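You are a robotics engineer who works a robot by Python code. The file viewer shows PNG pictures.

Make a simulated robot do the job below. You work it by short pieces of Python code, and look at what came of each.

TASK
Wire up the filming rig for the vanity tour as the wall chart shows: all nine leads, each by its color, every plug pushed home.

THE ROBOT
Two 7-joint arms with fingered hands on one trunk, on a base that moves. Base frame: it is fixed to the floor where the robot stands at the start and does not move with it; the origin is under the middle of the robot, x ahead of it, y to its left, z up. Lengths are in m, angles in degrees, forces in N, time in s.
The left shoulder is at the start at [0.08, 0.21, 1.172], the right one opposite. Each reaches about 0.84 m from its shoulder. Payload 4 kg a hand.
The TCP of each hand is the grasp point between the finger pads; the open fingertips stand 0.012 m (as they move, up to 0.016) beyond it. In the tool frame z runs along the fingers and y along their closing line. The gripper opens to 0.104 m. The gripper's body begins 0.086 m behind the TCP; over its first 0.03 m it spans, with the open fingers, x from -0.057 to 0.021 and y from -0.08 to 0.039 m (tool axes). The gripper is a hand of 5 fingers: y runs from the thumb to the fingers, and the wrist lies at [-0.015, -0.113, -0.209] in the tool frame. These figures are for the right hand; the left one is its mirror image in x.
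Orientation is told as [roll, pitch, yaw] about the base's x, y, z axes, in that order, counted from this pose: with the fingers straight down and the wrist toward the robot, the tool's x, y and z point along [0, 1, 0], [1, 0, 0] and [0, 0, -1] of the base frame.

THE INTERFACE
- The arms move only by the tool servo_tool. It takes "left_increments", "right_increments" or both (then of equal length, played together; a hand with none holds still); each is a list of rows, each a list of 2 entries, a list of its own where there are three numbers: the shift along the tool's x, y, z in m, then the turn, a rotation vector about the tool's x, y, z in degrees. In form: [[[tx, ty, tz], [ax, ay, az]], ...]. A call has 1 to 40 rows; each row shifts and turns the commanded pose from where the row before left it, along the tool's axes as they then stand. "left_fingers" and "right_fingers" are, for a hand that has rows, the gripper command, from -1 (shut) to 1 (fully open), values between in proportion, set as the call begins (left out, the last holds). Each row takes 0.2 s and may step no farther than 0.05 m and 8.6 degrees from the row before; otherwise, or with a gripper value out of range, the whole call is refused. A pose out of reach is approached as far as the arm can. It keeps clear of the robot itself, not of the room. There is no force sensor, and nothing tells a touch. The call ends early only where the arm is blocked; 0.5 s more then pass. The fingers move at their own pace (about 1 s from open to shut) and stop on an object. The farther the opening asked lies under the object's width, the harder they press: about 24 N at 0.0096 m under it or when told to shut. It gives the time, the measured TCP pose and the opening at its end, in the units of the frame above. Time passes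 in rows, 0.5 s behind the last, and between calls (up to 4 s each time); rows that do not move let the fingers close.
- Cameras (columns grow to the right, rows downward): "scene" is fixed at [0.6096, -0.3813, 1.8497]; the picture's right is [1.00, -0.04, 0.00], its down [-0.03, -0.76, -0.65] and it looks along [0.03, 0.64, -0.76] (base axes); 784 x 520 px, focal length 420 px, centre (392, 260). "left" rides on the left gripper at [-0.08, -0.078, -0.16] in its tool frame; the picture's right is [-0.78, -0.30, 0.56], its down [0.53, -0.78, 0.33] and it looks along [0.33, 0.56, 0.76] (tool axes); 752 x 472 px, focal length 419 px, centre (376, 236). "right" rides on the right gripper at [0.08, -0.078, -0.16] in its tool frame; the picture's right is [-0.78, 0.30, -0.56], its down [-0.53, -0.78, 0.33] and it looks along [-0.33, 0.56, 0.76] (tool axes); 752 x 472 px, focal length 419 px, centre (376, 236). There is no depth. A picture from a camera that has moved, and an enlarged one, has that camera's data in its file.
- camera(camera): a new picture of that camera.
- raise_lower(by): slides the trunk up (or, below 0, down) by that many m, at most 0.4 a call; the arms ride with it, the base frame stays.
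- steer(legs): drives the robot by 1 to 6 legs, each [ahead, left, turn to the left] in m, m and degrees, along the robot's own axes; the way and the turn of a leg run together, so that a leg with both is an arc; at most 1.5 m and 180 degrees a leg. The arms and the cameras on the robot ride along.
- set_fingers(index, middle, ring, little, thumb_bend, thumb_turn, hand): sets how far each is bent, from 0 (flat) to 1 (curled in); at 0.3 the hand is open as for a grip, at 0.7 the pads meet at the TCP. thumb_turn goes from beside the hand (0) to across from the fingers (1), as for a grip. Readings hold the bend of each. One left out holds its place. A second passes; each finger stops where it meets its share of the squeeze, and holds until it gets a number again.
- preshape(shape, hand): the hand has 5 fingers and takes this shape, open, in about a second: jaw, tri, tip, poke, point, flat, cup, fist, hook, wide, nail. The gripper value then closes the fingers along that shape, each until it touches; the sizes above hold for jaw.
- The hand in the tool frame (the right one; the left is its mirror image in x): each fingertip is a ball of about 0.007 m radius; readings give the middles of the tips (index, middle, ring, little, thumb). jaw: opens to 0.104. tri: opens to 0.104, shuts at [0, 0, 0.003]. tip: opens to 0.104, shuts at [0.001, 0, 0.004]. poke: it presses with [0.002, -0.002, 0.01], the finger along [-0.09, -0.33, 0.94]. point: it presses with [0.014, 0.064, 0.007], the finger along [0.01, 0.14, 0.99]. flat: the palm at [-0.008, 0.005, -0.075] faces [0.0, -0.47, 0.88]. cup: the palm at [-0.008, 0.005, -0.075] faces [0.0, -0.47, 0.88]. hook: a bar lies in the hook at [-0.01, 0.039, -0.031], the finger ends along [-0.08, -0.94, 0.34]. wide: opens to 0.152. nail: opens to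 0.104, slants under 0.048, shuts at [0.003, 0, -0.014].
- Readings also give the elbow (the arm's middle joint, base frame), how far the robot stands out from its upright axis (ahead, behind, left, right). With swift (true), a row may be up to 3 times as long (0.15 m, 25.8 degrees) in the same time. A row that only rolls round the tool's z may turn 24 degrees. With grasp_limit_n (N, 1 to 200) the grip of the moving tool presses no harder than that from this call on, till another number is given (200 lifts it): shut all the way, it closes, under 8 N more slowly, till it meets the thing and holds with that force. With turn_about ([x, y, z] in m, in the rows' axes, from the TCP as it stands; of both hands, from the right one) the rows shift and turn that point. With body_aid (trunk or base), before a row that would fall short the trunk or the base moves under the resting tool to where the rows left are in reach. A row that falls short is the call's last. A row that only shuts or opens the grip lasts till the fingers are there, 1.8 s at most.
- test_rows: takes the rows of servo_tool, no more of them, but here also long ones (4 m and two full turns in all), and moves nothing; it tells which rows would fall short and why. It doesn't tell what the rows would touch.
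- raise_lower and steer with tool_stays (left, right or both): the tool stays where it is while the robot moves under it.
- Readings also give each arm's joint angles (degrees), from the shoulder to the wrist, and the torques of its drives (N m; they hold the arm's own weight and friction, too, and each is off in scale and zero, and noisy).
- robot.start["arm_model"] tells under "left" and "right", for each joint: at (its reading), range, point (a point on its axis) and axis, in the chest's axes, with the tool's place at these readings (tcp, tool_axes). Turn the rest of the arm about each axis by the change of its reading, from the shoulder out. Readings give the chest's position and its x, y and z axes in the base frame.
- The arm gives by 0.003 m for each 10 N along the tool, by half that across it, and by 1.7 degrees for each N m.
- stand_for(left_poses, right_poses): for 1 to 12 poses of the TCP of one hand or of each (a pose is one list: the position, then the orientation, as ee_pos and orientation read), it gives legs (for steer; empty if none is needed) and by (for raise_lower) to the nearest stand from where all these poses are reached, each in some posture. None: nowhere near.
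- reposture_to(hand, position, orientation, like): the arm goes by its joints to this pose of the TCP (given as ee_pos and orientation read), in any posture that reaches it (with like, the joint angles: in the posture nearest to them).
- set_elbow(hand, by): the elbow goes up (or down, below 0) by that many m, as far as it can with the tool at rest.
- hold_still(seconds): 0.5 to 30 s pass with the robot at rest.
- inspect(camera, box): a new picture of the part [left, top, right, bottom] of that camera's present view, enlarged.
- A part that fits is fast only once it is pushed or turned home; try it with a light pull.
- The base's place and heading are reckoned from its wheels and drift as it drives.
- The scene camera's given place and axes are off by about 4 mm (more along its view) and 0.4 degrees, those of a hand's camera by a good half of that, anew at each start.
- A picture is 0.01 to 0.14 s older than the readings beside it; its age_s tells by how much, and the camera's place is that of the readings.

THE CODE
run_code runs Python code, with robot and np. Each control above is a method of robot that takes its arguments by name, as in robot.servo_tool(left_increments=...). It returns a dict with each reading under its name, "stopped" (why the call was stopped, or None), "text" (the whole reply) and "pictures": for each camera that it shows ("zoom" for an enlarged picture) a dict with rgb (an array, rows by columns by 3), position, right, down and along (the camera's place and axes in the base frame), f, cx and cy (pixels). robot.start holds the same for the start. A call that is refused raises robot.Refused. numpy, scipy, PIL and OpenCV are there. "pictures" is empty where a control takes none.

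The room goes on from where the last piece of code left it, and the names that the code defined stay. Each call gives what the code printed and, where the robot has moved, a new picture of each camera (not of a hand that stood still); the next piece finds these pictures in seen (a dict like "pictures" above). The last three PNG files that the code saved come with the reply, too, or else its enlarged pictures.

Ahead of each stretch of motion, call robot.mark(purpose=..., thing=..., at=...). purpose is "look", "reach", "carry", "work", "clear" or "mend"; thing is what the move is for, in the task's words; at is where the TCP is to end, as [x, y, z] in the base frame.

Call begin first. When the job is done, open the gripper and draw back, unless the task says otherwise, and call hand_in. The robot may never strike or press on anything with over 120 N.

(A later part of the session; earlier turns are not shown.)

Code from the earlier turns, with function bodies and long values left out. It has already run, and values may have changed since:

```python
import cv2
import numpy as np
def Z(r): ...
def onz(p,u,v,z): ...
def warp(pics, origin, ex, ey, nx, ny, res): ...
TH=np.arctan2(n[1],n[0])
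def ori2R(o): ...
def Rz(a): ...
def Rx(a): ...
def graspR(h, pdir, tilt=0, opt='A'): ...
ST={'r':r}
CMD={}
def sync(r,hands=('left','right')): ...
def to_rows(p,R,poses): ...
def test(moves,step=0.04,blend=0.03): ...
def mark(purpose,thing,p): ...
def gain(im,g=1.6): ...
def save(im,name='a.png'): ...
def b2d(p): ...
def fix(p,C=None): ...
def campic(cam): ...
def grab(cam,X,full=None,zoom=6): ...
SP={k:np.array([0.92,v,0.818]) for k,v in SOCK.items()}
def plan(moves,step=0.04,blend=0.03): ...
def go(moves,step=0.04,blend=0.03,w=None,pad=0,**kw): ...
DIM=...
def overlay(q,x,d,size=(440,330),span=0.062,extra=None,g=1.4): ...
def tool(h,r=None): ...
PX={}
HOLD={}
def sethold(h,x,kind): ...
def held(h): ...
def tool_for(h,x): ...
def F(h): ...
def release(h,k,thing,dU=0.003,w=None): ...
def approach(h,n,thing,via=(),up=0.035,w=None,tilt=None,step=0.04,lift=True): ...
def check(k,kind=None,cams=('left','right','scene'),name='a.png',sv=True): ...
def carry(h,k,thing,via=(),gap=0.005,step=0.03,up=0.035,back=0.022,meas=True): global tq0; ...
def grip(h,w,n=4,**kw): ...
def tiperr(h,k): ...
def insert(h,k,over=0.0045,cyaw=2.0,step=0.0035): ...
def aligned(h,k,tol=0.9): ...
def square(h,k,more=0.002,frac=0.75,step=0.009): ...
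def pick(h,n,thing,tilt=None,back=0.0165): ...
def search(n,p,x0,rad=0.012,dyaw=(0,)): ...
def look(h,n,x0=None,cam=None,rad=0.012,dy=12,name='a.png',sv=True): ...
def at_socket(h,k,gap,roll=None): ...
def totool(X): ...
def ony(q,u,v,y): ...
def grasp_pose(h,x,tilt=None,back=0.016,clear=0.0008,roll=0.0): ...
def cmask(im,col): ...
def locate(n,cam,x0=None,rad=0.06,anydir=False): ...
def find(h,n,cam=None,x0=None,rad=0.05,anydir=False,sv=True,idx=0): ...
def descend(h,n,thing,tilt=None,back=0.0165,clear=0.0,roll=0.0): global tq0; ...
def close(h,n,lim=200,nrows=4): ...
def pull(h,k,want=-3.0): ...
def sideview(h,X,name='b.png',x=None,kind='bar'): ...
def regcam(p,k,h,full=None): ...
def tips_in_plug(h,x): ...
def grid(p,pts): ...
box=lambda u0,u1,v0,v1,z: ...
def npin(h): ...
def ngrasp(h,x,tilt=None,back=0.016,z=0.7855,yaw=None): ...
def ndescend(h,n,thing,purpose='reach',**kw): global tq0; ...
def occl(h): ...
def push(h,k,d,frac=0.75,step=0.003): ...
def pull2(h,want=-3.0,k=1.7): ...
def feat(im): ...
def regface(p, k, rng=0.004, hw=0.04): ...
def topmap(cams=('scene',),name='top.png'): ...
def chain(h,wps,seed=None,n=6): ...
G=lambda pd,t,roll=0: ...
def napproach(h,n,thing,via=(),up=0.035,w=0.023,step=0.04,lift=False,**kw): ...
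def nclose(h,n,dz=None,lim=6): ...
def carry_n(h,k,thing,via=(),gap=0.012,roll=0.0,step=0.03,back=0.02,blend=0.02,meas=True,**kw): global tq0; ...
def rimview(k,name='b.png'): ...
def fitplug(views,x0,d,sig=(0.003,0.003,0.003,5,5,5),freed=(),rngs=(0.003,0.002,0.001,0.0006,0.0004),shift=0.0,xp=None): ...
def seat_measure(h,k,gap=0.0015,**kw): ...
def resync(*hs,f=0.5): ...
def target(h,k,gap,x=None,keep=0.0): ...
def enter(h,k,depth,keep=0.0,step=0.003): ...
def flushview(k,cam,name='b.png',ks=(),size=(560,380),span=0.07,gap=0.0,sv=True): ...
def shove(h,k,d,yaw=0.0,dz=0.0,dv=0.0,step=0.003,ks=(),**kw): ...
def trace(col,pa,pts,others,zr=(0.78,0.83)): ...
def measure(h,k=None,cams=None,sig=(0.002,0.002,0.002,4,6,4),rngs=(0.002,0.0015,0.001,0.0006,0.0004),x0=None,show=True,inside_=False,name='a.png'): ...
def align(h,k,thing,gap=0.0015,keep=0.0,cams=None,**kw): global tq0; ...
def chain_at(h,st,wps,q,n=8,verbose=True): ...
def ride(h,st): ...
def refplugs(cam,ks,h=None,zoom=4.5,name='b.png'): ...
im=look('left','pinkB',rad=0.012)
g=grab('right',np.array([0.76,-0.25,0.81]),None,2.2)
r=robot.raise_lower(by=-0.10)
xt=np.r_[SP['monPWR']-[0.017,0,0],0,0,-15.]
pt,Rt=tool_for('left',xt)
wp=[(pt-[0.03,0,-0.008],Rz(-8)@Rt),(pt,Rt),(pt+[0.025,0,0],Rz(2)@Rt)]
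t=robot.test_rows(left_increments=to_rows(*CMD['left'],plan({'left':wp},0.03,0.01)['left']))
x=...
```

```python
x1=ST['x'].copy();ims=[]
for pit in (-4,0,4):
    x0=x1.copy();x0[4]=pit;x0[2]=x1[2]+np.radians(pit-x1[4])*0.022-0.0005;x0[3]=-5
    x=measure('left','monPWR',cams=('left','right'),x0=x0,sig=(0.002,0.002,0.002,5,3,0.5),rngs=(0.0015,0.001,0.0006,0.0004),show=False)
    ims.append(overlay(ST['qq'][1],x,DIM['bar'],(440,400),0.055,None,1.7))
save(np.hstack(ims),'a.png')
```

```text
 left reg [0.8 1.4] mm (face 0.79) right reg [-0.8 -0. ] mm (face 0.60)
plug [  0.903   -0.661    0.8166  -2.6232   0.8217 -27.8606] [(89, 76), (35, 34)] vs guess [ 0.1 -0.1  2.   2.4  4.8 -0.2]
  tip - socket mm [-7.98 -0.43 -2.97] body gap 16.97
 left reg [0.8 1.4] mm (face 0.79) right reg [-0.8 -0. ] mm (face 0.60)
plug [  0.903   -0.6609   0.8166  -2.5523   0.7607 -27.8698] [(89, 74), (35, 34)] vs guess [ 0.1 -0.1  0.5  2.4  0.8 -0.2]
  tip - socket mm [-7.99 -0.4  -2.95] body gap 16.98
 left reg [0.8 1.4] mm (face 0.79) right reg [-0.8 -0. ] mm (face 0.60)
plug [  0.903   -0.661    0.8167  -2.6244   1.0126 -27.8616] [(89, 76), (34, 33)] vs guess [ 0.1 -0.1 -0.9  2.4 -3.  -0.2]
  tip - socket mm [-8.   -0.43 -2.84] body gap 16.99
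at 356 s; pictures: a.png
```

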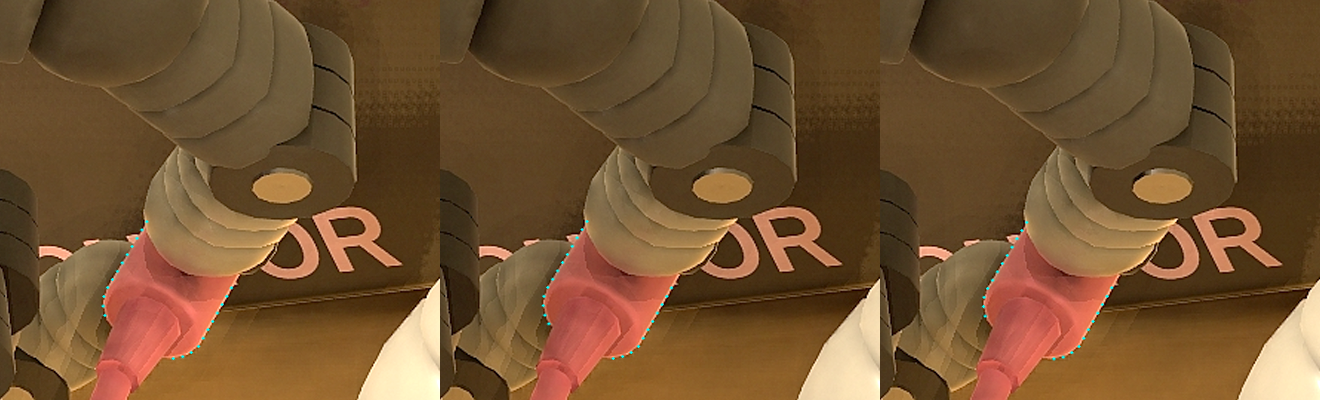

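```python
def topref(cam,k,X,dd=None):
    g=grab(cam,X,None,4);q=fix(g)
    if dd is None:
        dd,sc=regface(grab(cam,SP[k],None,4),k,0.004);print('ref reg',dd,sc)
    q=dict(q,position=q['position']+dd,rgb=g['rgb'])
    return warp([q],np.array(X)+[0.012,0.012,0],[0,-1,0],[-1,0,0],240,240,0.0001)
def topreg(cam,X,T):
    g=grab(cam,X,None,4);q=dict(fix(g),rgb=g['rgb'])
    im=warp([q],np.array(X)+[0.016,0.016,0],[0,-1,0],[-1,0,0],320,320,0.0001)
    a=im.astype(np.float32).mean(2);b=T.astype(np.float32).mean(2)
    gr=lambda z:np.hypot(cv2.Sobel(cv2.GaussianBlur(z,(0,0),2),cv2.CV_32F,1,0),cv2.Sobel(cv2.GaussianBlur(z,(0,0),2),cv2.CV_32F,0,1))
    m=cv2.matchTemplate(gr(a),gr(b),cv2.TM_CCOEFF_NORMED);j,i=np.unravel_index(m.argmax(),m.shape)
    dd=np.array([(j-40)*0.0001,(i-40)*0.0001,0]);print('top reg',dd*1000,round(float(m.max()),2));return dd,im
q=fix(campic('left'));XC=onz(q,508,424,0.855);print(XC)
TREF=topref('left','monPWR',XC)
x=align('left','monPWR','pink lead, round plug into monitor POWER',gap=0.0025,keep=0.3,cams=('left','right'))
dd,im=topreg('left',XC,TREF);save(np.hstack([cv2.copyMakeBorder(gain(TREF,1.5),40,40,40,40,0),gain(im,1.5)]),'b.png')
```

```text
Traceback (most recent call last):
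  File "code186", line 15, in <module>
    q=fix(campic('left'));XC=onz(q,508,424,0.855);print(XC)
                             ~~~^^^^^^^^^^^^^^^^^
  File "code4", line 15, in onz
    o,d=ray(p,u,v);return o+d*(z-o[2])/d[2]
        ~~~^^^^^^^
TypeError: 'numpy.ndarray' object is not callable
at 356 s; pictures: none, as the robot has not moved
```

```python
def ray(p,u,v):
    d=np.array(p['along'])+np.array(p['right'])*(u-p['cx'])/p['f']+np.array(p['down'])*(v-p['cy'])/p['f']
    return np.array(p['position'],float),d/np.linalg.norm(d)
q=fix(campic('left'));XC=onz(q,508,424,0.855);print(XC)
TREF=topref('left','monPWR',XC)
x=align('left','monPWR','pink lead, round plug into monitor POWER',gap=0.0025,keep=0.3,cams=('left','right'))
dd,im=topreg('left',XC,TREF);save(np.hstack([cv2.copyMakeBorder(gain(TREF,1.5),40,40,40,40,0),gain(im,1.5)]),'b.png')
```

```text
[ 0.9211 -0.7092  0.855 ]
ref reg [-0.0002  0.0015 -0.0015] 0.7927709221839905
left rows 2 at [ 0.8921 -0.6631  0.8076] err mm [-1.3  0.7 -2. ] deg [-0.07 -0.24 -0.11] w 0.0056 q [0, 50, -21, 47, -6, -98, 163] elb z 0.9868
 left reg [0.2 0.6] mm (face 0.74) right reg [-0.8 -0.1] mm (face 0.51)
plug [  0.908   -0.66     0.8186  -0.9746   0.3196 -24.8068] [(88, 75), (36, 35)] vs guess [-0.5  0.8 -1.1 -0.2  0.   3.1]
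  tip - socket mm [-3.    0.74 -1.08] body gap 12.0
[[-19.3, 10.4, 2.3], [-18.2, -11.2, 2.9]]
top reg [-2.1 -0.4  0. ] 0.39
at 357 s; pictures: scene, left, a.png, b.png
```

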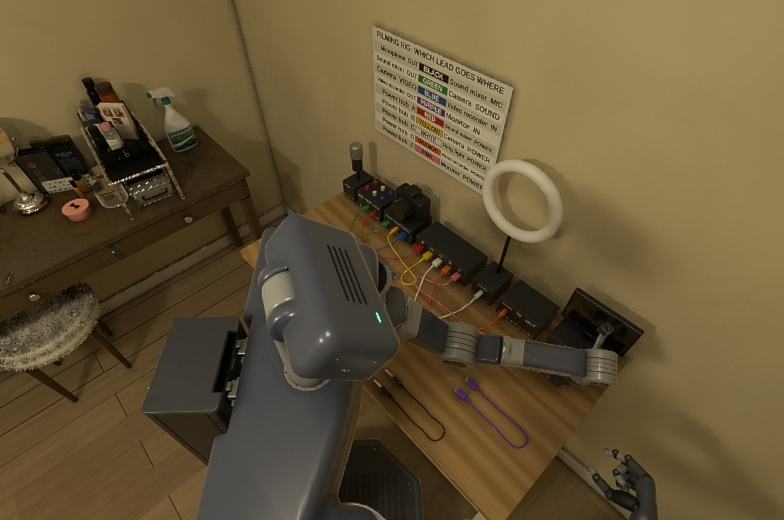

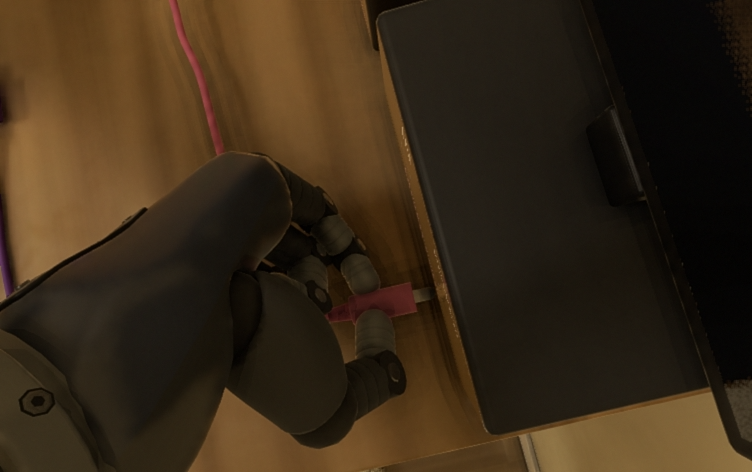

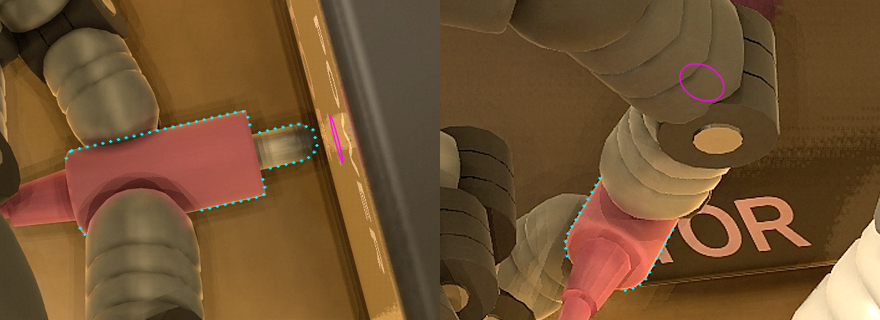

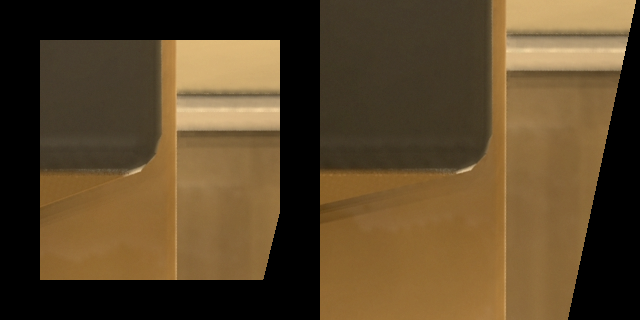

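```python
x=enter('left','monPWR',0.005)
```

```text
left rows 7 at [ 0.899  -0.6652  0.8093] err mm [-2.4 -0.2 -1.5] deg [ 0.27 -0.15 -0.06] w 0.0048 q [-1, 52, -20, 43, -5, -98, 164] elb z 0.9928
F [ 4.4 -0.3  0.5]
 left reg [-0.1  1.9] mm (face 0.61) right reg [-0.8  0.2] mm (face 0.44)
plug [  0.9137  -0.6614   0.8203   3.1704  -0.1104 -23.3382] [(74, 66), (36, 35)] vs guess [-0.8 -0.5  0.6  3.2 -0.1  1.5]
  tip - socket mm [2.7  0.04 0.63] body gap 6.29
[[-17.2, 10.4, 0.4], [-17.5, -10.8, 3.1]]
at 359 s; pictures: scene, left, b.png
```

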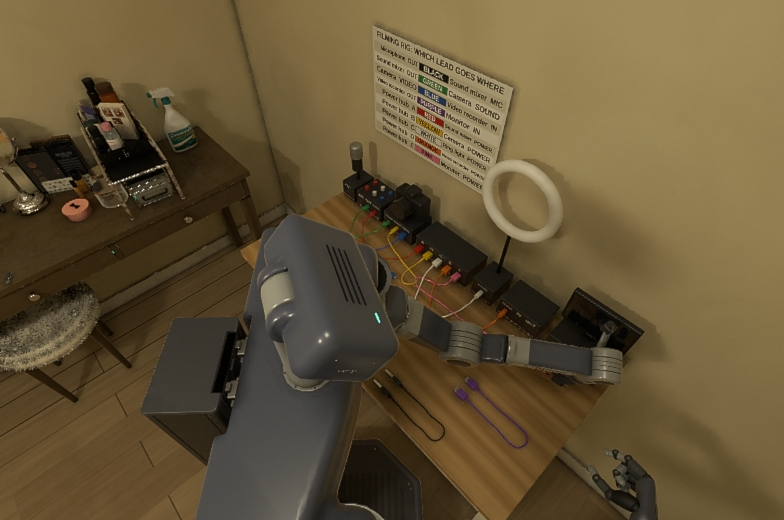

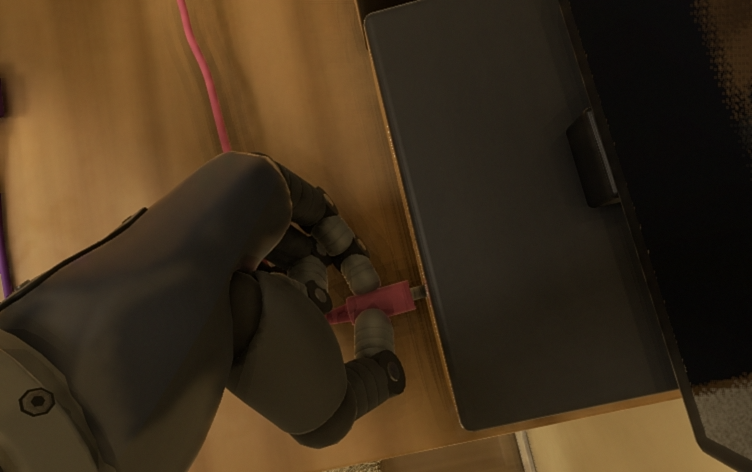

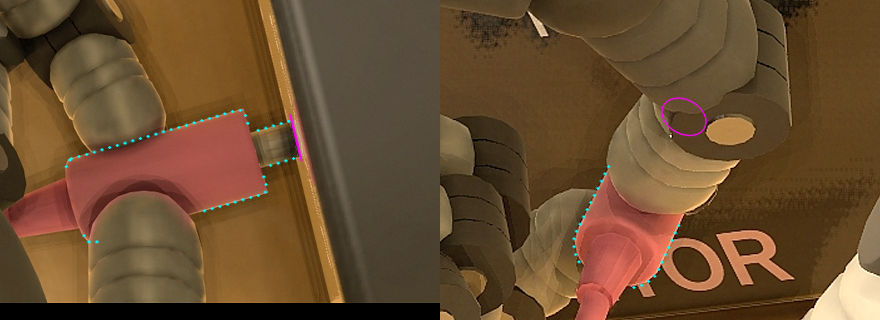

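```python
r=shove('left','monPWR',0.0112,-0.5,0.0003,dv=0.0004,w={'left':0.0},grasp_limit_n=200)
x=seat_measure('left','monPWR',name='a.png')
```

```text
left rows 7 at [ 0.907 -0.666  0.81 ] err mm [-5.5 -1.6 -1.1] deg [ 0.07 -0.18  0.04] w 0.0031 q [0, 53, -20, 42, -5, -96, 162] elb z 0.9975
F [10.1 -0.6  0.2] tips [[0.9047, -0.6527, 0.8189], [0.9031, -0.6719, 0.828]]
monPWR right reg 0.52
 left reg None mm (none) right reg [1.3 0.8] mm (face 0.52)
plug [  0.9204  -0.6609   0.8198   1.7675   1.5445 -23.5987] [(53, 47), (42, 40)] vs guess [ 1.9  0.   0.1  1.8  1.5 -0.3]
  tip - socket mm [9.37 0.3  0.38] body gap -0.38
[[-15.4, 8.2, 3.0], [-17.4, -13.1, 3.7]]
at 361 s; pictures: scene, left, b.png, a.png
```

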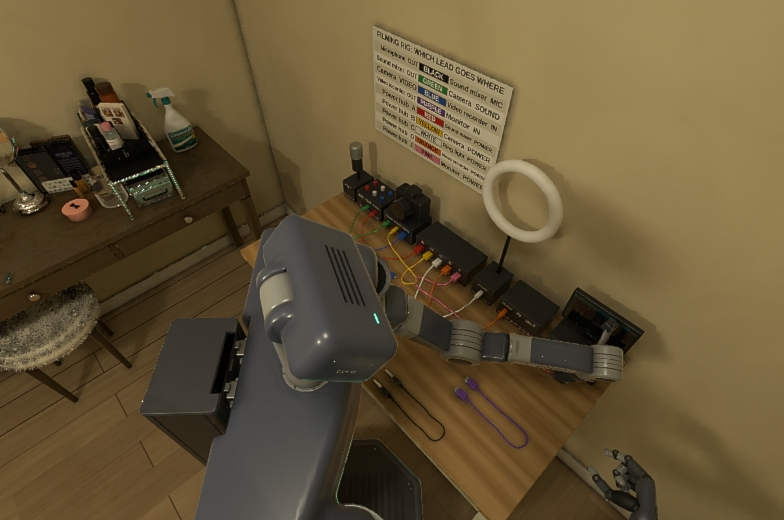

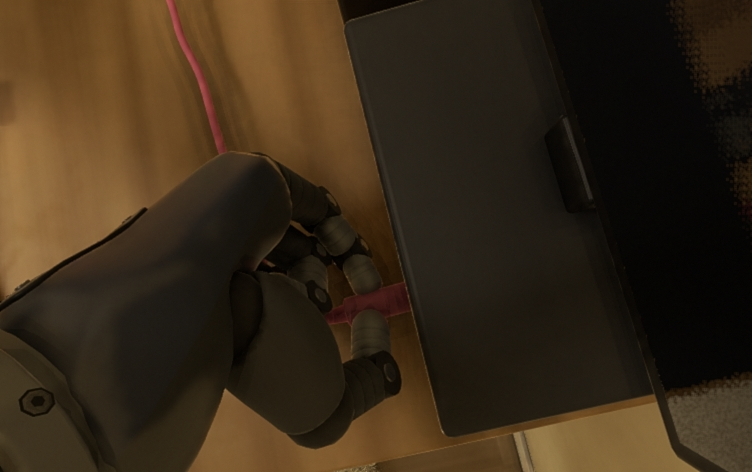

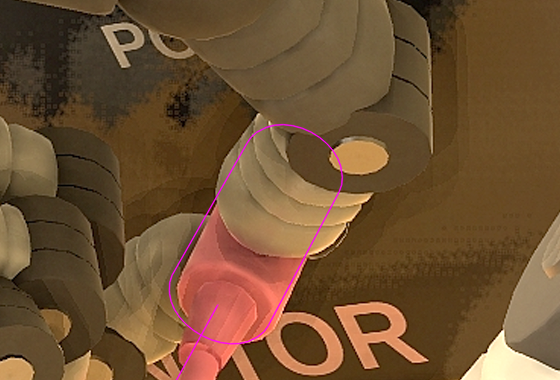

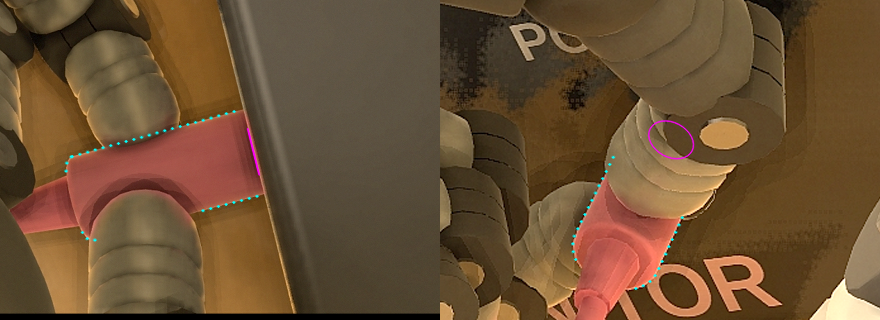

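```python
f=pull2('left',-3.5,1.6)
x=seat_measure('left','monPWR',name='a.png')
if SP['monPWR'][0]-x[0]<0.001: r=release('left','monPWR','pink lead, round plug',dU=0.002,w=0.022)
g=grab('right',np.array([0.78,-0.2,0.80]),None,2.8);save(gain(g['rgb'],1.3),'b.png')
```

```text
left rows 5 at [ 0.9046 -0.6653  0.8097] err mm [ 0.6 -0.8 -1.4] deg [ 0.09 -0.27 -0.22] w 0.0024 q [0, 52, -20, 44, -5, -97, 163] elb z 0.9932
pull F [-3.   0.8 -1.4]
 left reg None mm (none) right reg [1.4 1.6] mm (face 0.51)
plug [  0.9201  -0.6609   0.8199   2.5733   1.3824 -23.8185] [(55, 46), (41, 38)] vs guess [ 1.6  0.   0.2  2.6  1.4 -0.2]
  tip - socket mm [9.13 0.44 0.45] body gap -0.15
[[-17.4, 9.3, 3.1], [-17.9, -12.5, 3.5]]
left rows 1 at [ 0.9043 -0.6661  0.8098] err mm [-1.7 -1.6 -1.3] deg [ 0.2  -0.34  0.13] w 0.0243 q [0, 52, -20, 43, -5, -97, 163] elb z 0.9954
at 364 s; pictures: scene, left, a.png, b.png
```

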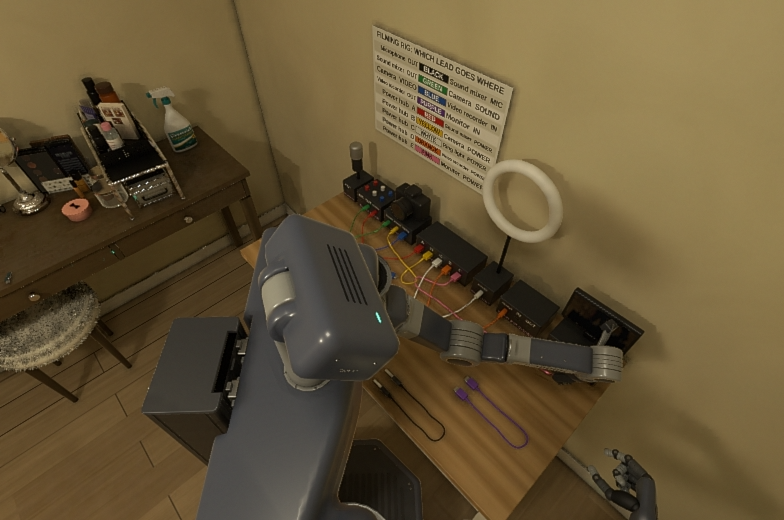

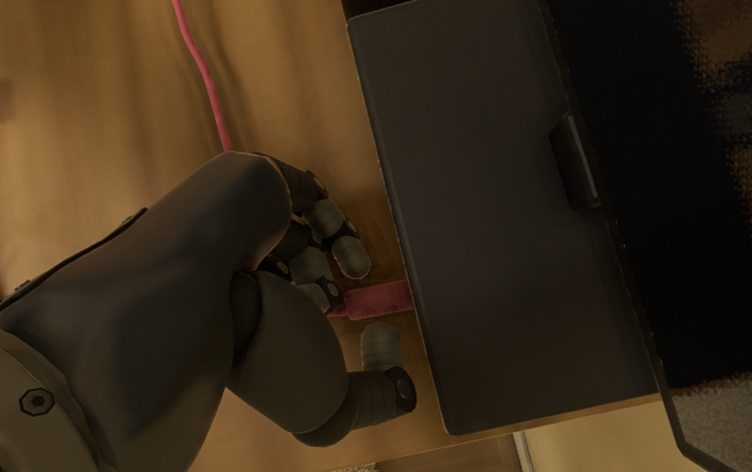

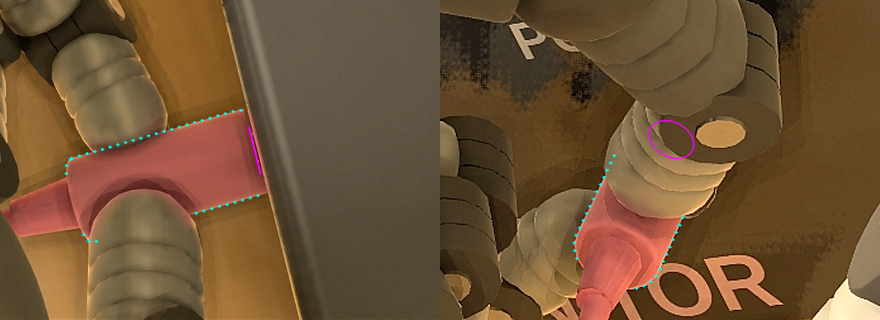

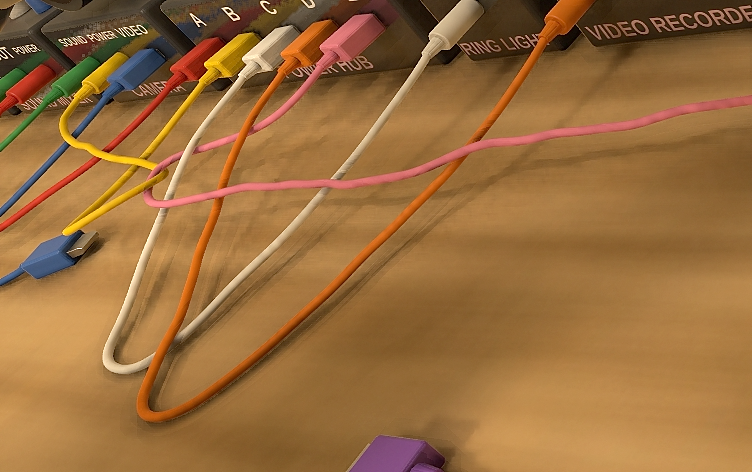

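```python
p,R=tool('left');resync('left');bl=grasp_pose('left',PX['blue2'])
wp1=[(p+[-0.010,0.012,0.026],R),(p+[-0.04,0.04,0.06],R),(np.array([0.83,-0.47,0.895]),G(-35,33,-8))]
wp2=[(np.array([0.82,-0.28,0.89]),G(-52,35)),(bl[0]+[0.005,-0.03,0.085],G(-65,35)),(bl[0]+[0,0,0.04],bl[1]),bl]
wp3=[(bl[0]+[0,0,0.04],bl[1]),(np.array([0.78,-0.2,0.88]),G(-70,35)),(np.array([0.80,-0.36,0.88]),G(-50,35)),(np.array([0.85,-0.45,0.85]),G(-10,35)),(np.array([0.90,-0.455,0.825]),G(6,35))]
s=chain('left',wp1+wp2+wp3)
ps=plan({'left':wp1+wp2+wp3},0.05,0.02)['left'];print(len(ps))
t=robot.test_rows(left_increments=to_rows(*CMD['left'],ps[1::2] if len(ps)>40 else ps));print(t['text'])
save(np.zeros((8,8,3),np.uint8),'a.png')
```

```text
[ 0.894 -0.654  0.836] [   1.   50.  -20.   51.   -6. -103.  161.] 0.0 elb [ 0.65 -0.44  0.99] wr [ 0.81 -0.69  1.06]
[ 0.864 -0.626  0.87 ] [   3.   45.  -21.   68.   -7. -114.  160.] 0.0001 elb [ 0.64 -0.42  0.97] wr [ 0.78 -0.66  1.09]
[ 0.83  -0.47   0.895] [ 38.   9. -40. 116. -29. -98. 102.] 0.0001 elb [ 0.51 -0.29  0.9 ] wr [ 0.68 -0.47  1.08]
[ 0.82 -0.28  0.89] [ 65. -12.  -4. 128.  15. -69.  31.] 0.0001 elb [ 0.4  -0.34  0.91] wr [ 0.65 -0.25  1.05]
[ 0.785 -0.097  0.876] [ 86.  14.  21. 101.  43. -98. -16.] 0.0 elb [ 0.52 -0.27  0.9 ] wr [ 0.63 -0.02  1.04]
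[ 0.78  -0.067  0.831] [ 89.  16.  22.  89.  43. -95. -26.] 0.0002 elb [ 0.53 -0.26  0.9 ] wr [0.62 0.01 0.99]
[ 0.78  -0.067  0.791] [ 89.  14.  22.  84.  43. -90. -32.] 0.0001 elb [ 0.52 -0.27  0.9 ] wr [0.62 0.01 0.95]
[ 0.78  -0.067  0.831] [ 89.  16.  22.  89.  43. -95. -26.] 0.0001 elb [ 0.53 -0.26  0.9 ] wr [0.62 0.01 0.99]
[ 0.78 -0.2   0.88] [ 78.  -0.  16. 116.  45. -92.  -8.] 0.0 elb [ 0.47 -0.32  0.9 ] wr [ 0.63 -0.11  1.04]
[ 0.8  -0.36  0.88] [ 63. -23. -24. 131. -10. -60.  50.] 0.0001 elb [ 0.35 -0.35  0.93] wr [ 0.63 -0.33  1.04]
[ 0.85 -0.45  0.85] [  47.   24.  -67.   96.  -29. -114.  140.] 0.0 elb [ 0.59 -0.28  0.92] wr [ 0.7  -0.54  1.01]
[ 0.9   -0.455  0.825] [  29.   34.  -49.   73.  -22. -115.  154.] 0.0 elb [ 0.64 -0.32  0.94] wr [ 0.78 -0.58  0.99]
32
every row is in reach
left fingertips at the last pose, as now bent (base frame): [[0.961, 0.251, 0.837], [0.959, 0.215, 0.858], [0.948, 0.199, 0.856], [0.94, 0.189, 0.854], [0.989, 0.224, 0.838]]
at 364 s; pictures: scene, a.png
```

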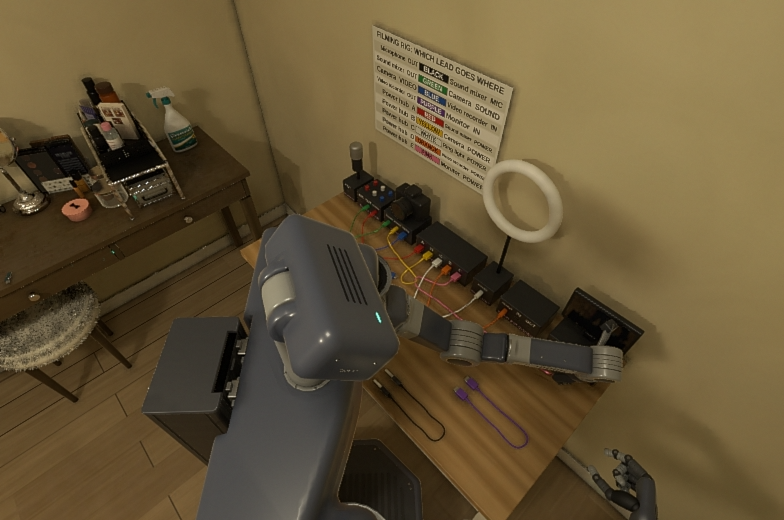

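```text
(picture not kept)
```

```python
mark('reach','blue lead, free plug',bl[0])
r=go({'left':wp1},step=0.04,blend=0.025)
r=robot.preshape(shape='tip',hand='left');ST['r']=r
r=go({'left':wp2[:2]+[(bl[0]+[0,0,0.052],bl[1])]},w={'left':0.032},step=0.04,blend=0.025,grasp_limit_n=200)
im=look('left','blue2',rad=0.015)
```

```text
left rows 11 at [ 0.8308 -0.4693  0.8957] err mm [0.8 0.7 0.7] deg [ 0.14  0.02 -0.01] w 0.0228 q [37, 9, -39, 117, -29, -98, 102] elb z 0.897
left rows 14 at [ 0.7818 -0.0642  0.8426] err mm [ 2.1  2.6 -0.3] deg [-0.21  0.24 -0.15] w 0.0313 q [87, 18, 25, 90, 42, -98, -26] elb z 0.9054
blue2 left [  0.7882  -0.0852 -66.5725] [(80, 77)] shift [ 1.7 -0.2] 0.2
at 370 s; pictures: scene, left, a.png
```

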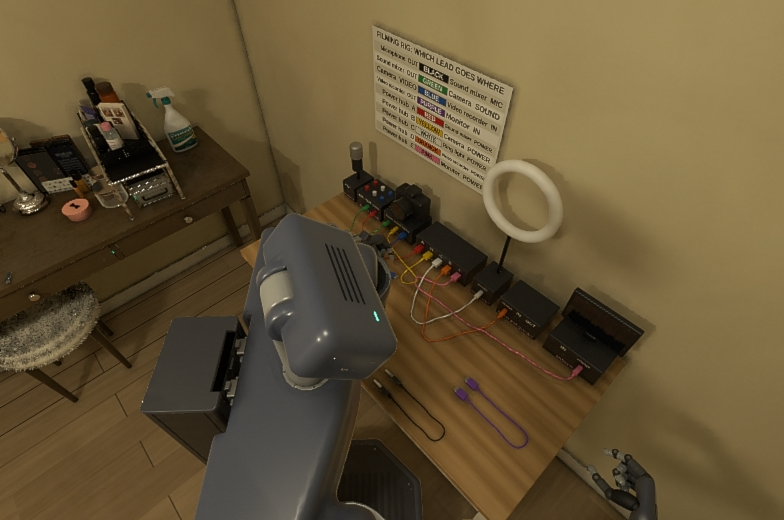

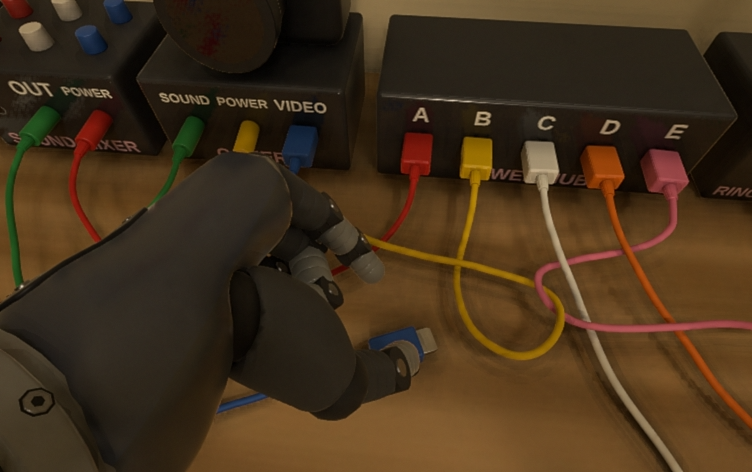

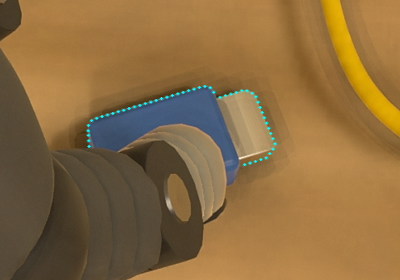

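```python
r=descend('left','blue2','blue lead, free plug')
x=close('left','blue2');print(tips_in_plug('left',x))
```

```text
left rows 6 at [ 0.781  -0.0679  0.7905] err mm [-0.2 -1.3  0.4] deg [ 0.17 -0.14  0.08] w 0.0324 q [86, 14, 26, 84, 43, -90, -32] elb z 0.8992
tips [[0.8028, -0.0605, 0.7875], [0.7599, -0.0798, 0.7884]] F [-0.4 -0.7 -4.2]
left width 0.0092 tips [[0.7939, -0.065, 0.7882], [0.7703, -0.0768, 0.7888]] None

plug [  0.7882  -0.0852   0.7862 -66.2852   0.3296   0.0627] [(88, 76)] vs guess [ 0.   0.  -0.3  0.3  0.3  0.1]
[[-16.2  13.3   2.1]
 [-14.8 -13.1   2.7]]
at 373 s; pictures: scene, left, g.png
```

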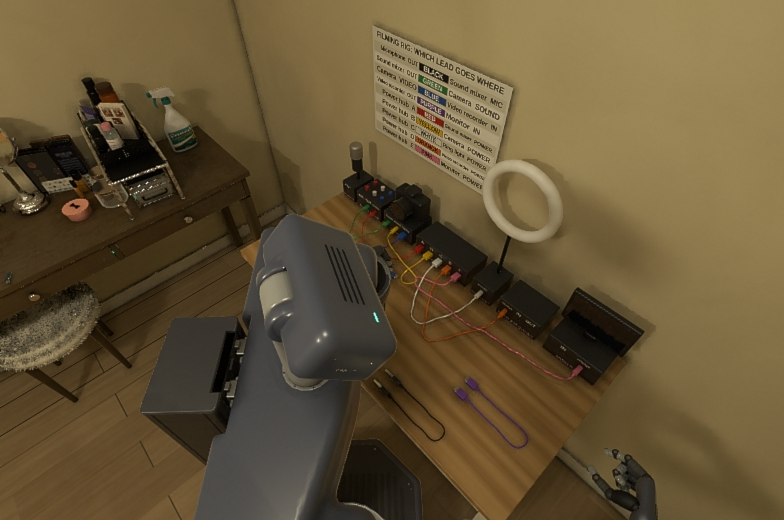

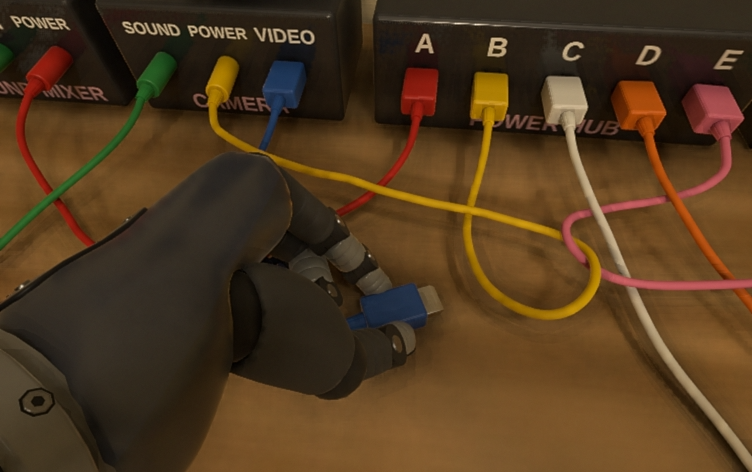

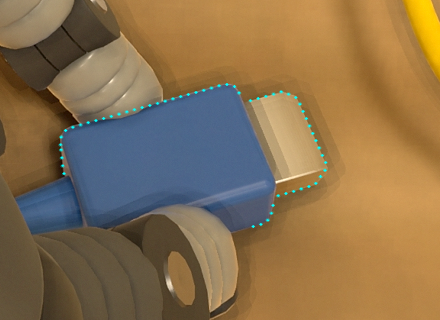

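```python
via=[(np.array([0.775,-0.11,0.865]),G(-70,35)),(np.array([0.785,-0.22,0.875]),G(-68,35)),(np.array([0.805,-0.37,0.875]),G(-48,35)),(np.array([0.845,-0.45,0.85]),G(-10,35))]
x=carry('left','recIN','blue lead, plug to video recorder IN',via=via,up=0.035,back=0.016,step=0.032)
print(tips_in_plug('left',x))
```

```text
left rows 22 at [ 0.8878 -0.4546  0.8221] err mm [ 0.4  0.2 -2.4] deg [-0.04 -0.13  0.02] w 0.0087 q [31, 28, -48, 80, -29, -112, 146] elb z 0.924
 left reg [0.8 2.1] mm (rim 0.96) right reg [-0.2  1.8] mm (rim 0.85)
plug [ 0.9064 -0.4536  0.8179  0.817   1.4421 -1.907 ] [(90, 81), (51, 43)] vs guess [ 0.   1.8  0.5  0.8  1.3 -1.9]
  tip - socket mm [-4.57  2.11 -1.6 ] body gap 13.56
[[-14.6  12.5   1.4]
 [-15.4 -15.8   2.5]]
at 379 s; pictures: scene, left, a.png
```

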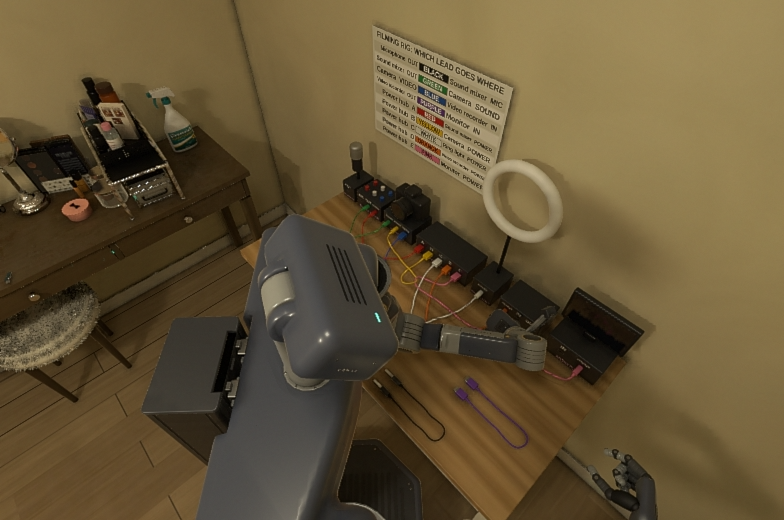

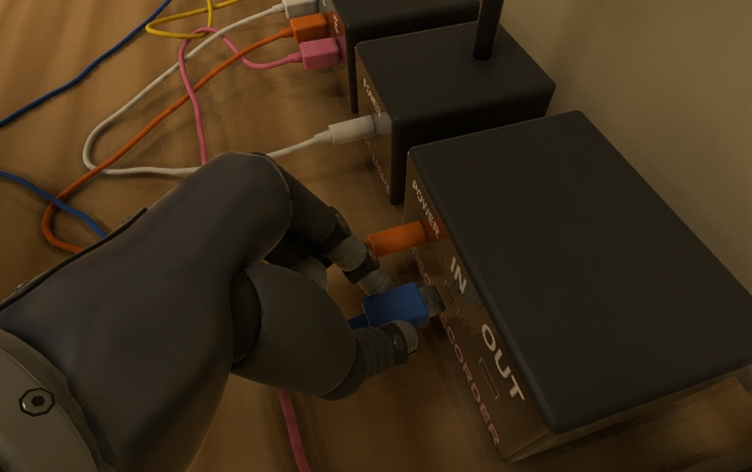

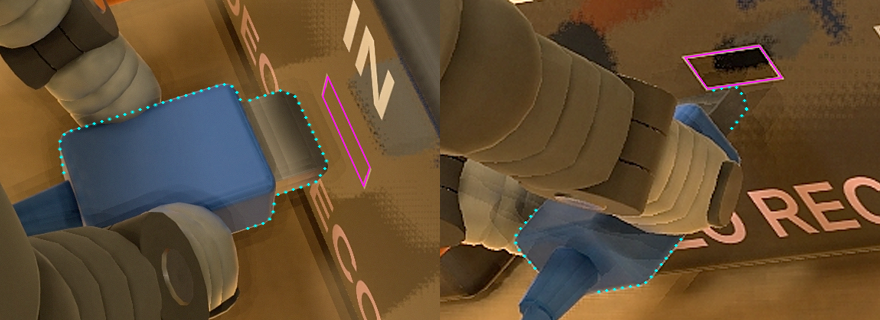

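```python
x=align('left','recIN','blue lead, plug into video recorder IN')
if aligned('left','recIN',1.1):
    x=insert('left','recIN',over=0.0065,cyaw=6)
```

```text
left rows 5 at [ 0.8901 -0.4562  0.8267] err mm [-0.4  0.4 -0.1] deg [ 0.09  0.09 -0.06] w 0.0101 q [30, 30, -48, 79, -28, -113, 144] elb z 0.9264
 left reg [0.5 0.3] mm (face 0.57) right reg [-0.2  1.9] mm (face 0.79)
plug [ 0.9098 -0.4552  0.8203  0.6176 -0.1959 -0.9639] [(88, 80), (55, 49)] vs guess [ 0.3  0.4  0.6  0.6 -0.2 -1. ]
  tip - socket mm [-1.22  0.46  0.54] body gap 10.22
[[-15.3, 12.2, 5.1], [-14.7, -15.7, 4.2]]
left rows 15 at [ 0.9024 -0.46    0.8251] err mm [-5.1 -1.  -1. ] deg [ 0.19  0.28 -0.03] w 0.0095 q [24, 34, -42, 70, -27, -115, 148] elb z 0.9352
F [ 9.6 -1.1 -1.6]
 left reg [1.4 1.1] mm (face 0.48) right reg [0.3 2.3] mm (face 0.72)
plug [ 0.9195 -0.4561  0.8193  4.3157 -0.4094  0.5321] [(52, 43), (44, 42)] vs guess [ 1.  -0.5 -0.4  4.3 -0.4  0.5]
  tip - socket mm [ 8.49  0.17 -0.48] body gap 0.49
[[-15.4, 10.4, 3.2], [-15.3, -16.5, 3.2]]
at 383 s; pictures: scene, left, a.png, b.png
```

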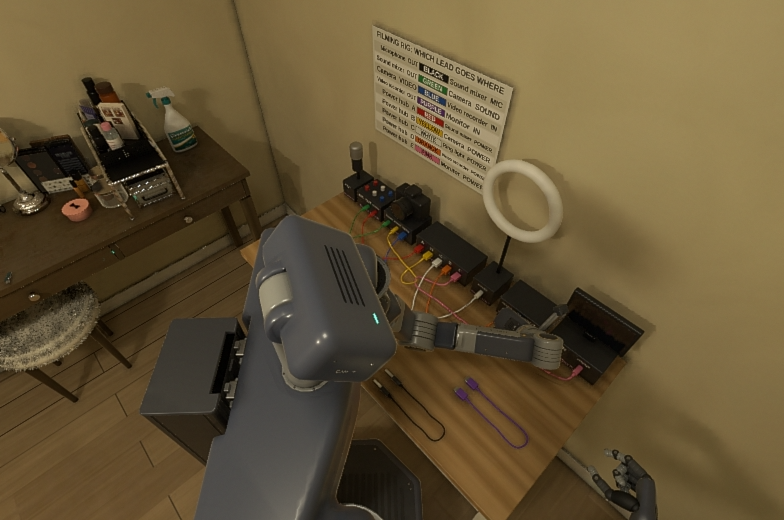

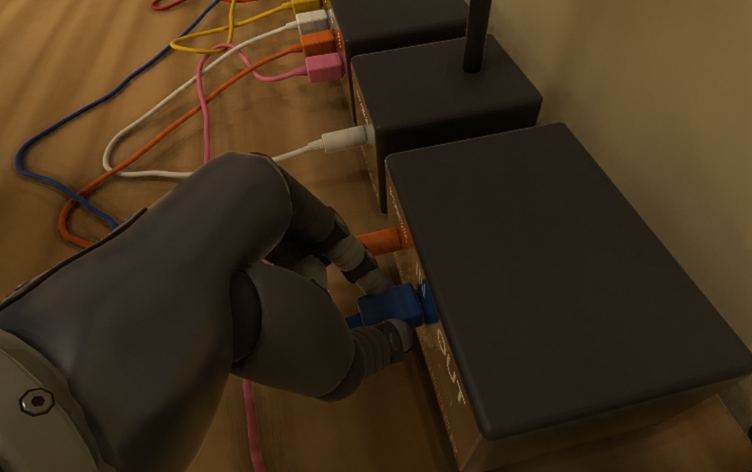

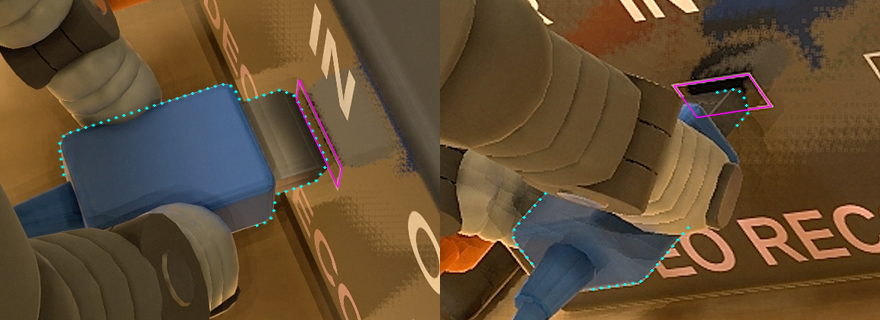

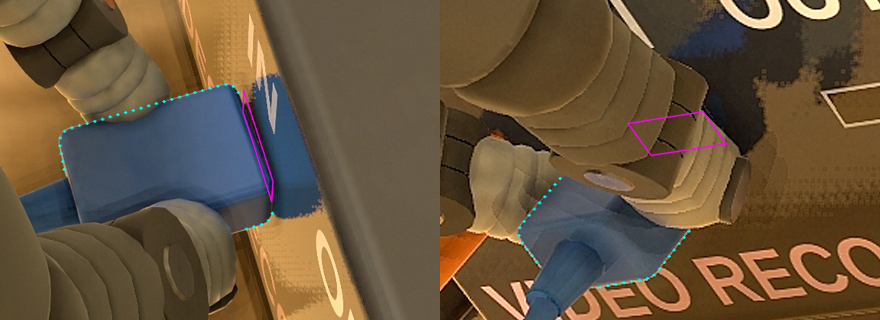

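```python
ok=pull('left','recIN',want=-3.5);print(ok)
```

```text
left rows 6 at [ 0.8998 -0.4575  0.8243] err mm [ 0.4 -0.7 -1.7] deg [ 0.02  0.07 -0.2 ] w 0.0094 q [28, 30, -45, 76, -30, -111, 143] elb z 0.929
pull F [-3.2  1.6 -0.2]
 left reg [0.3 0.5] mm (face 0.52) right reg [ 0.7 -0.6] mm (face 0.78)
plug [ 0.92   -0.4558  0.8197  1.1876  0.4237 -0.8466] [(48, 43), (36, 36)] vs guess [ 1.5 -0.3  0.   1.2  0.4 -0.8]
  tip - socket mm [ 9.03 -0.11  0.07] body gap -0.03
[[-16.6, 11.6, 3.3], [-16.0, -15.6, 2.9]]
True
at 385 s; pictures: scene, left, b.png
```

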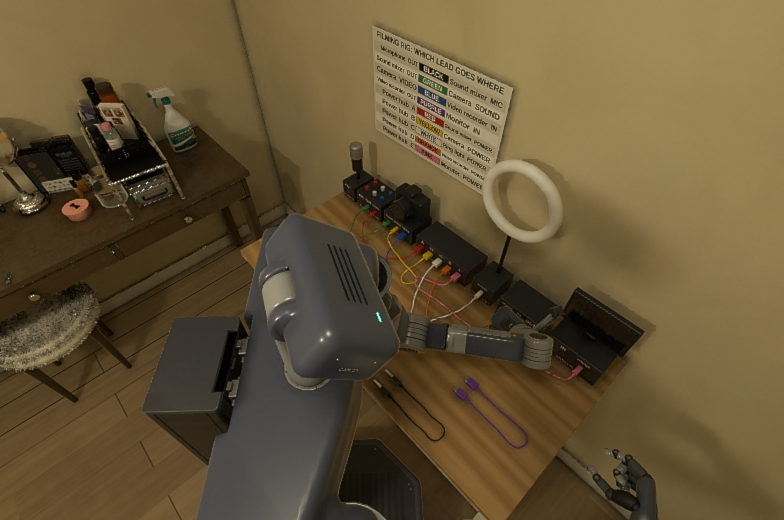

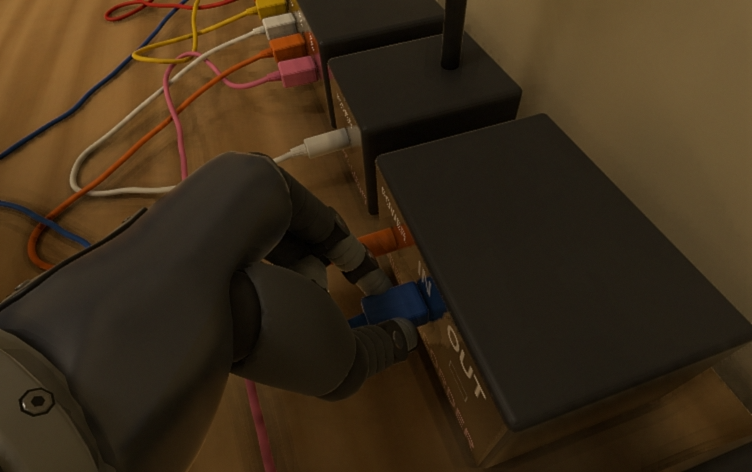

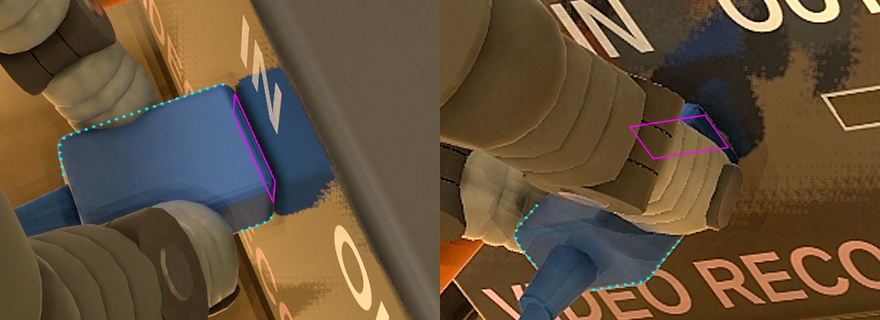

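```python
r=release('left','recIN','blue lead, plug',dU=0.002,w=0.025)
for n in ('purple1','purple2'): a=look('right',n,cam='scene',rad=0.01,sv=False)
def stand_now():
    x,y,th=ST['r']['robot x, y, heading'];c=b2d(np.r_[x,y,0]);return (c[0],c[1],th-np.degrees(TH),ST['r']['chest position'][2])
def unride(st,p,R):
    s0=stand_now();dR=Rz(s0[2]-st[2]);return np.r_[s0[:2],0]+dR@(np.array(p)-np.r_[st[:2],0]),dR@R
GR=lambda pd,t,roll=0: Rz(pd)@Rx(-roll)@graspR('right',0,t)
Mi=np.diag([1,-1,1.]);RobsR=ori2R([64,-13,3]);RobsL=Mi@RobsR@np.diag([-1,1,1.])
print(RobsR,tool('right')[1],np.linalg.det(RobsL))
S3=(0.275,-0.39,2,1.195)
g1=grasp_pose('right',PX['purple1']);g2=grasp_pose('right',PX['purple2'])
pl=unride(S3,[0.70,-0.19,0.925],RobsL);pr=unride(S3,g1[0]+[0,0,0.075],g1[1]);print(pl[0],pr[0])
p,R=tool('left');resync('left')
mv={'left':[(p+[-0.010,0,0.03],R),(p+[-0.045,-0.01,0.06],R),pl],'right':[pr]}
s=chain('left',mv['left']);s=chain('right',mv['right'])
t=test(mv)
chain_at('right',S3,[(g1[0]+[0,0,0.075],g1[1]),g1,(np.array([0.76,-0.55,0.85]),GR(50,35)),(SP['monIN']-[0.012,0,-0.005],GR(-5,35)),(np.array([0.75,-0.54,0.88]),GR(50,35)),g2,(np.array([0.75,-0.5,0.85]),GR(50,35)),(SP['recOUT']-[0.012,0,-0.005],GR(-5,35))],s[0])
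save(np.zeros((8,8,3),np.uint8),'a.png')
```

```text
left rows 1 at [ 0.9009 -0.4567  0.8237] err mm [-0.5 -0.  -2.3] deg [-0.18  0.37 -0.08] w 0.0262 q [27, 30, -44, 76, -30, -111, 143] elb z 0.9267
purple1 scene [ 0.6889 -0.4758 89.0541] [(130, 123)] shift [0.5 0.4] 0.2
purple2 scene [ 0.6468 -0.4753 89.1615] [(129, 124)] shift [0.6 0.4] 0.2
[[-0.2249  0.973   0.0514]
 [ 0.4272  0.051   0.9027]
 [ 0.8758  0.225  -0.4271]] [[-0.151   0.9702  0.1895]
 [ 0.4551 -0.1019  0.8846]
 [ 0.8775  0.2198 -0.4261]] 0.9999999999999994
[ 0.7258 -0.5489  0.925 ] [ 0.5093 -0.7642  0.8659]
[ 0.891 -0.457  0.854] [  25.   30.  -40.   81.  -33. -115.  138.] 0.001 elb [ 0.61 -0.33  0.93] wr [ 0.76 -0.58  1.01]
[ 0.856 -0.467  0.884] [  -3.   24.   -6.   88.  -53. -115.  126.] 0.0007 elb [ 0.56 -0.37  0.91] wr [ 0.73 -0.59  1.04]
[ 0.726 -0.549  0.925] [-12.   9.  55.  96.  72. -99. -17.] 0.0001 elb [ 0.49 -0.34  0.9 ] wr [ 0.78 -0.32  0.98]
[ 0.509 -0.764  0.866] [-23.  -9.  29. 119.  34. -72.  12.] 0.0001 elb [ 0.14 -0.59  0.9 ] wr [ 0.34 -0.78  1.03]
23 rows: every row is in reach
left fingertips at the last pose, as now bent (base frame): [[0.928, 0.051, 0.928], [0.906, 0.109, 0.939], [0.907, 0.124, 0.928], [0.909, 0.133, 0.92], [0.886, 0.056, 0.919]]
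right fingertips at the last pose, as now bent (base frame): [[0.91, -0.247, 0.863], [0.881, -0.282, 0.9], [0.876, -0.299, 0.897], [0.874, -0.313, 0.896], [0.861, -0.244, 0.864]]
[ 0.69  -0.495  0.866] [-23.  -8.  29. 118.  34. -72.  11.] 0.0 elb [ 0.3  -0.61  0.9 ] wr [ 0.57 -0.63  1.03] 0.27
[ 0.69  -0.495  0.791] [-23. -14.  26. 107.  39. -57.   4.] 0.0 elb [ 0.28 -0.63  0.91] wr [ 0.57 -0.63  0.95] 0.32
[ 0.76 -0.55  0.85] [-16.  -6.  13. 114.  -6. -60.  59.] 0.0 elb [ 0.31 -0.61  0.9 ] wr [ 0.59 -0.58  1.01] 0.29
[ 0.908 -0.601  0.825] [-29.  35.  26.  63. -60. -75. 118.] 0.0 elb [ 0.49 -0.51  0.94] wr [ 0.79 -0.48  0.99] 0.49
[ 0.75 -0.54  0.88] [-34.  -5.  27. 119.  -8. -67.  62.] 0.0 elb [ 0.32 -0.62  0.9 ] wr [ 0.58 -0.57  1.04] 0.27
[ 0.648 -0.495  0.791] [-29. -25.  27. 113.  41. -50.   8.] 0.0 elb [ 0.23 -0.66  0.93] wr [ 0.53 -0.63  0.95] 0.3
[ 0.75 -0.5   0.85] [-15.  -6.  -0. 114. -17. -62.  71.] 0.0 elb [ 0.31 -0.61  0.9 ] wr [ 0.58 -0.53  1.01] 0.29
[ 0.908 -0.496  0.825] [-36.  43.  21.  50. -63. -83. 131.] 0.0 elb [ 0.51 -0.48  0.96] wr [ 0.79 -0.37  0.99] 0.53
at 386 s; pictures: scene, left, a.png
```

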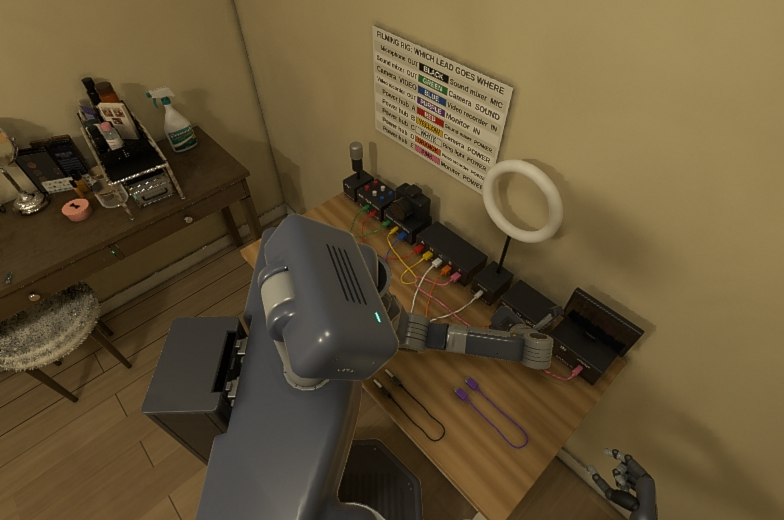

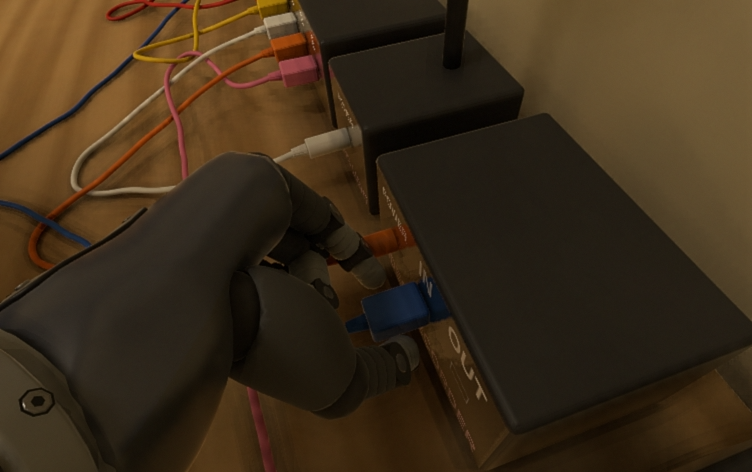

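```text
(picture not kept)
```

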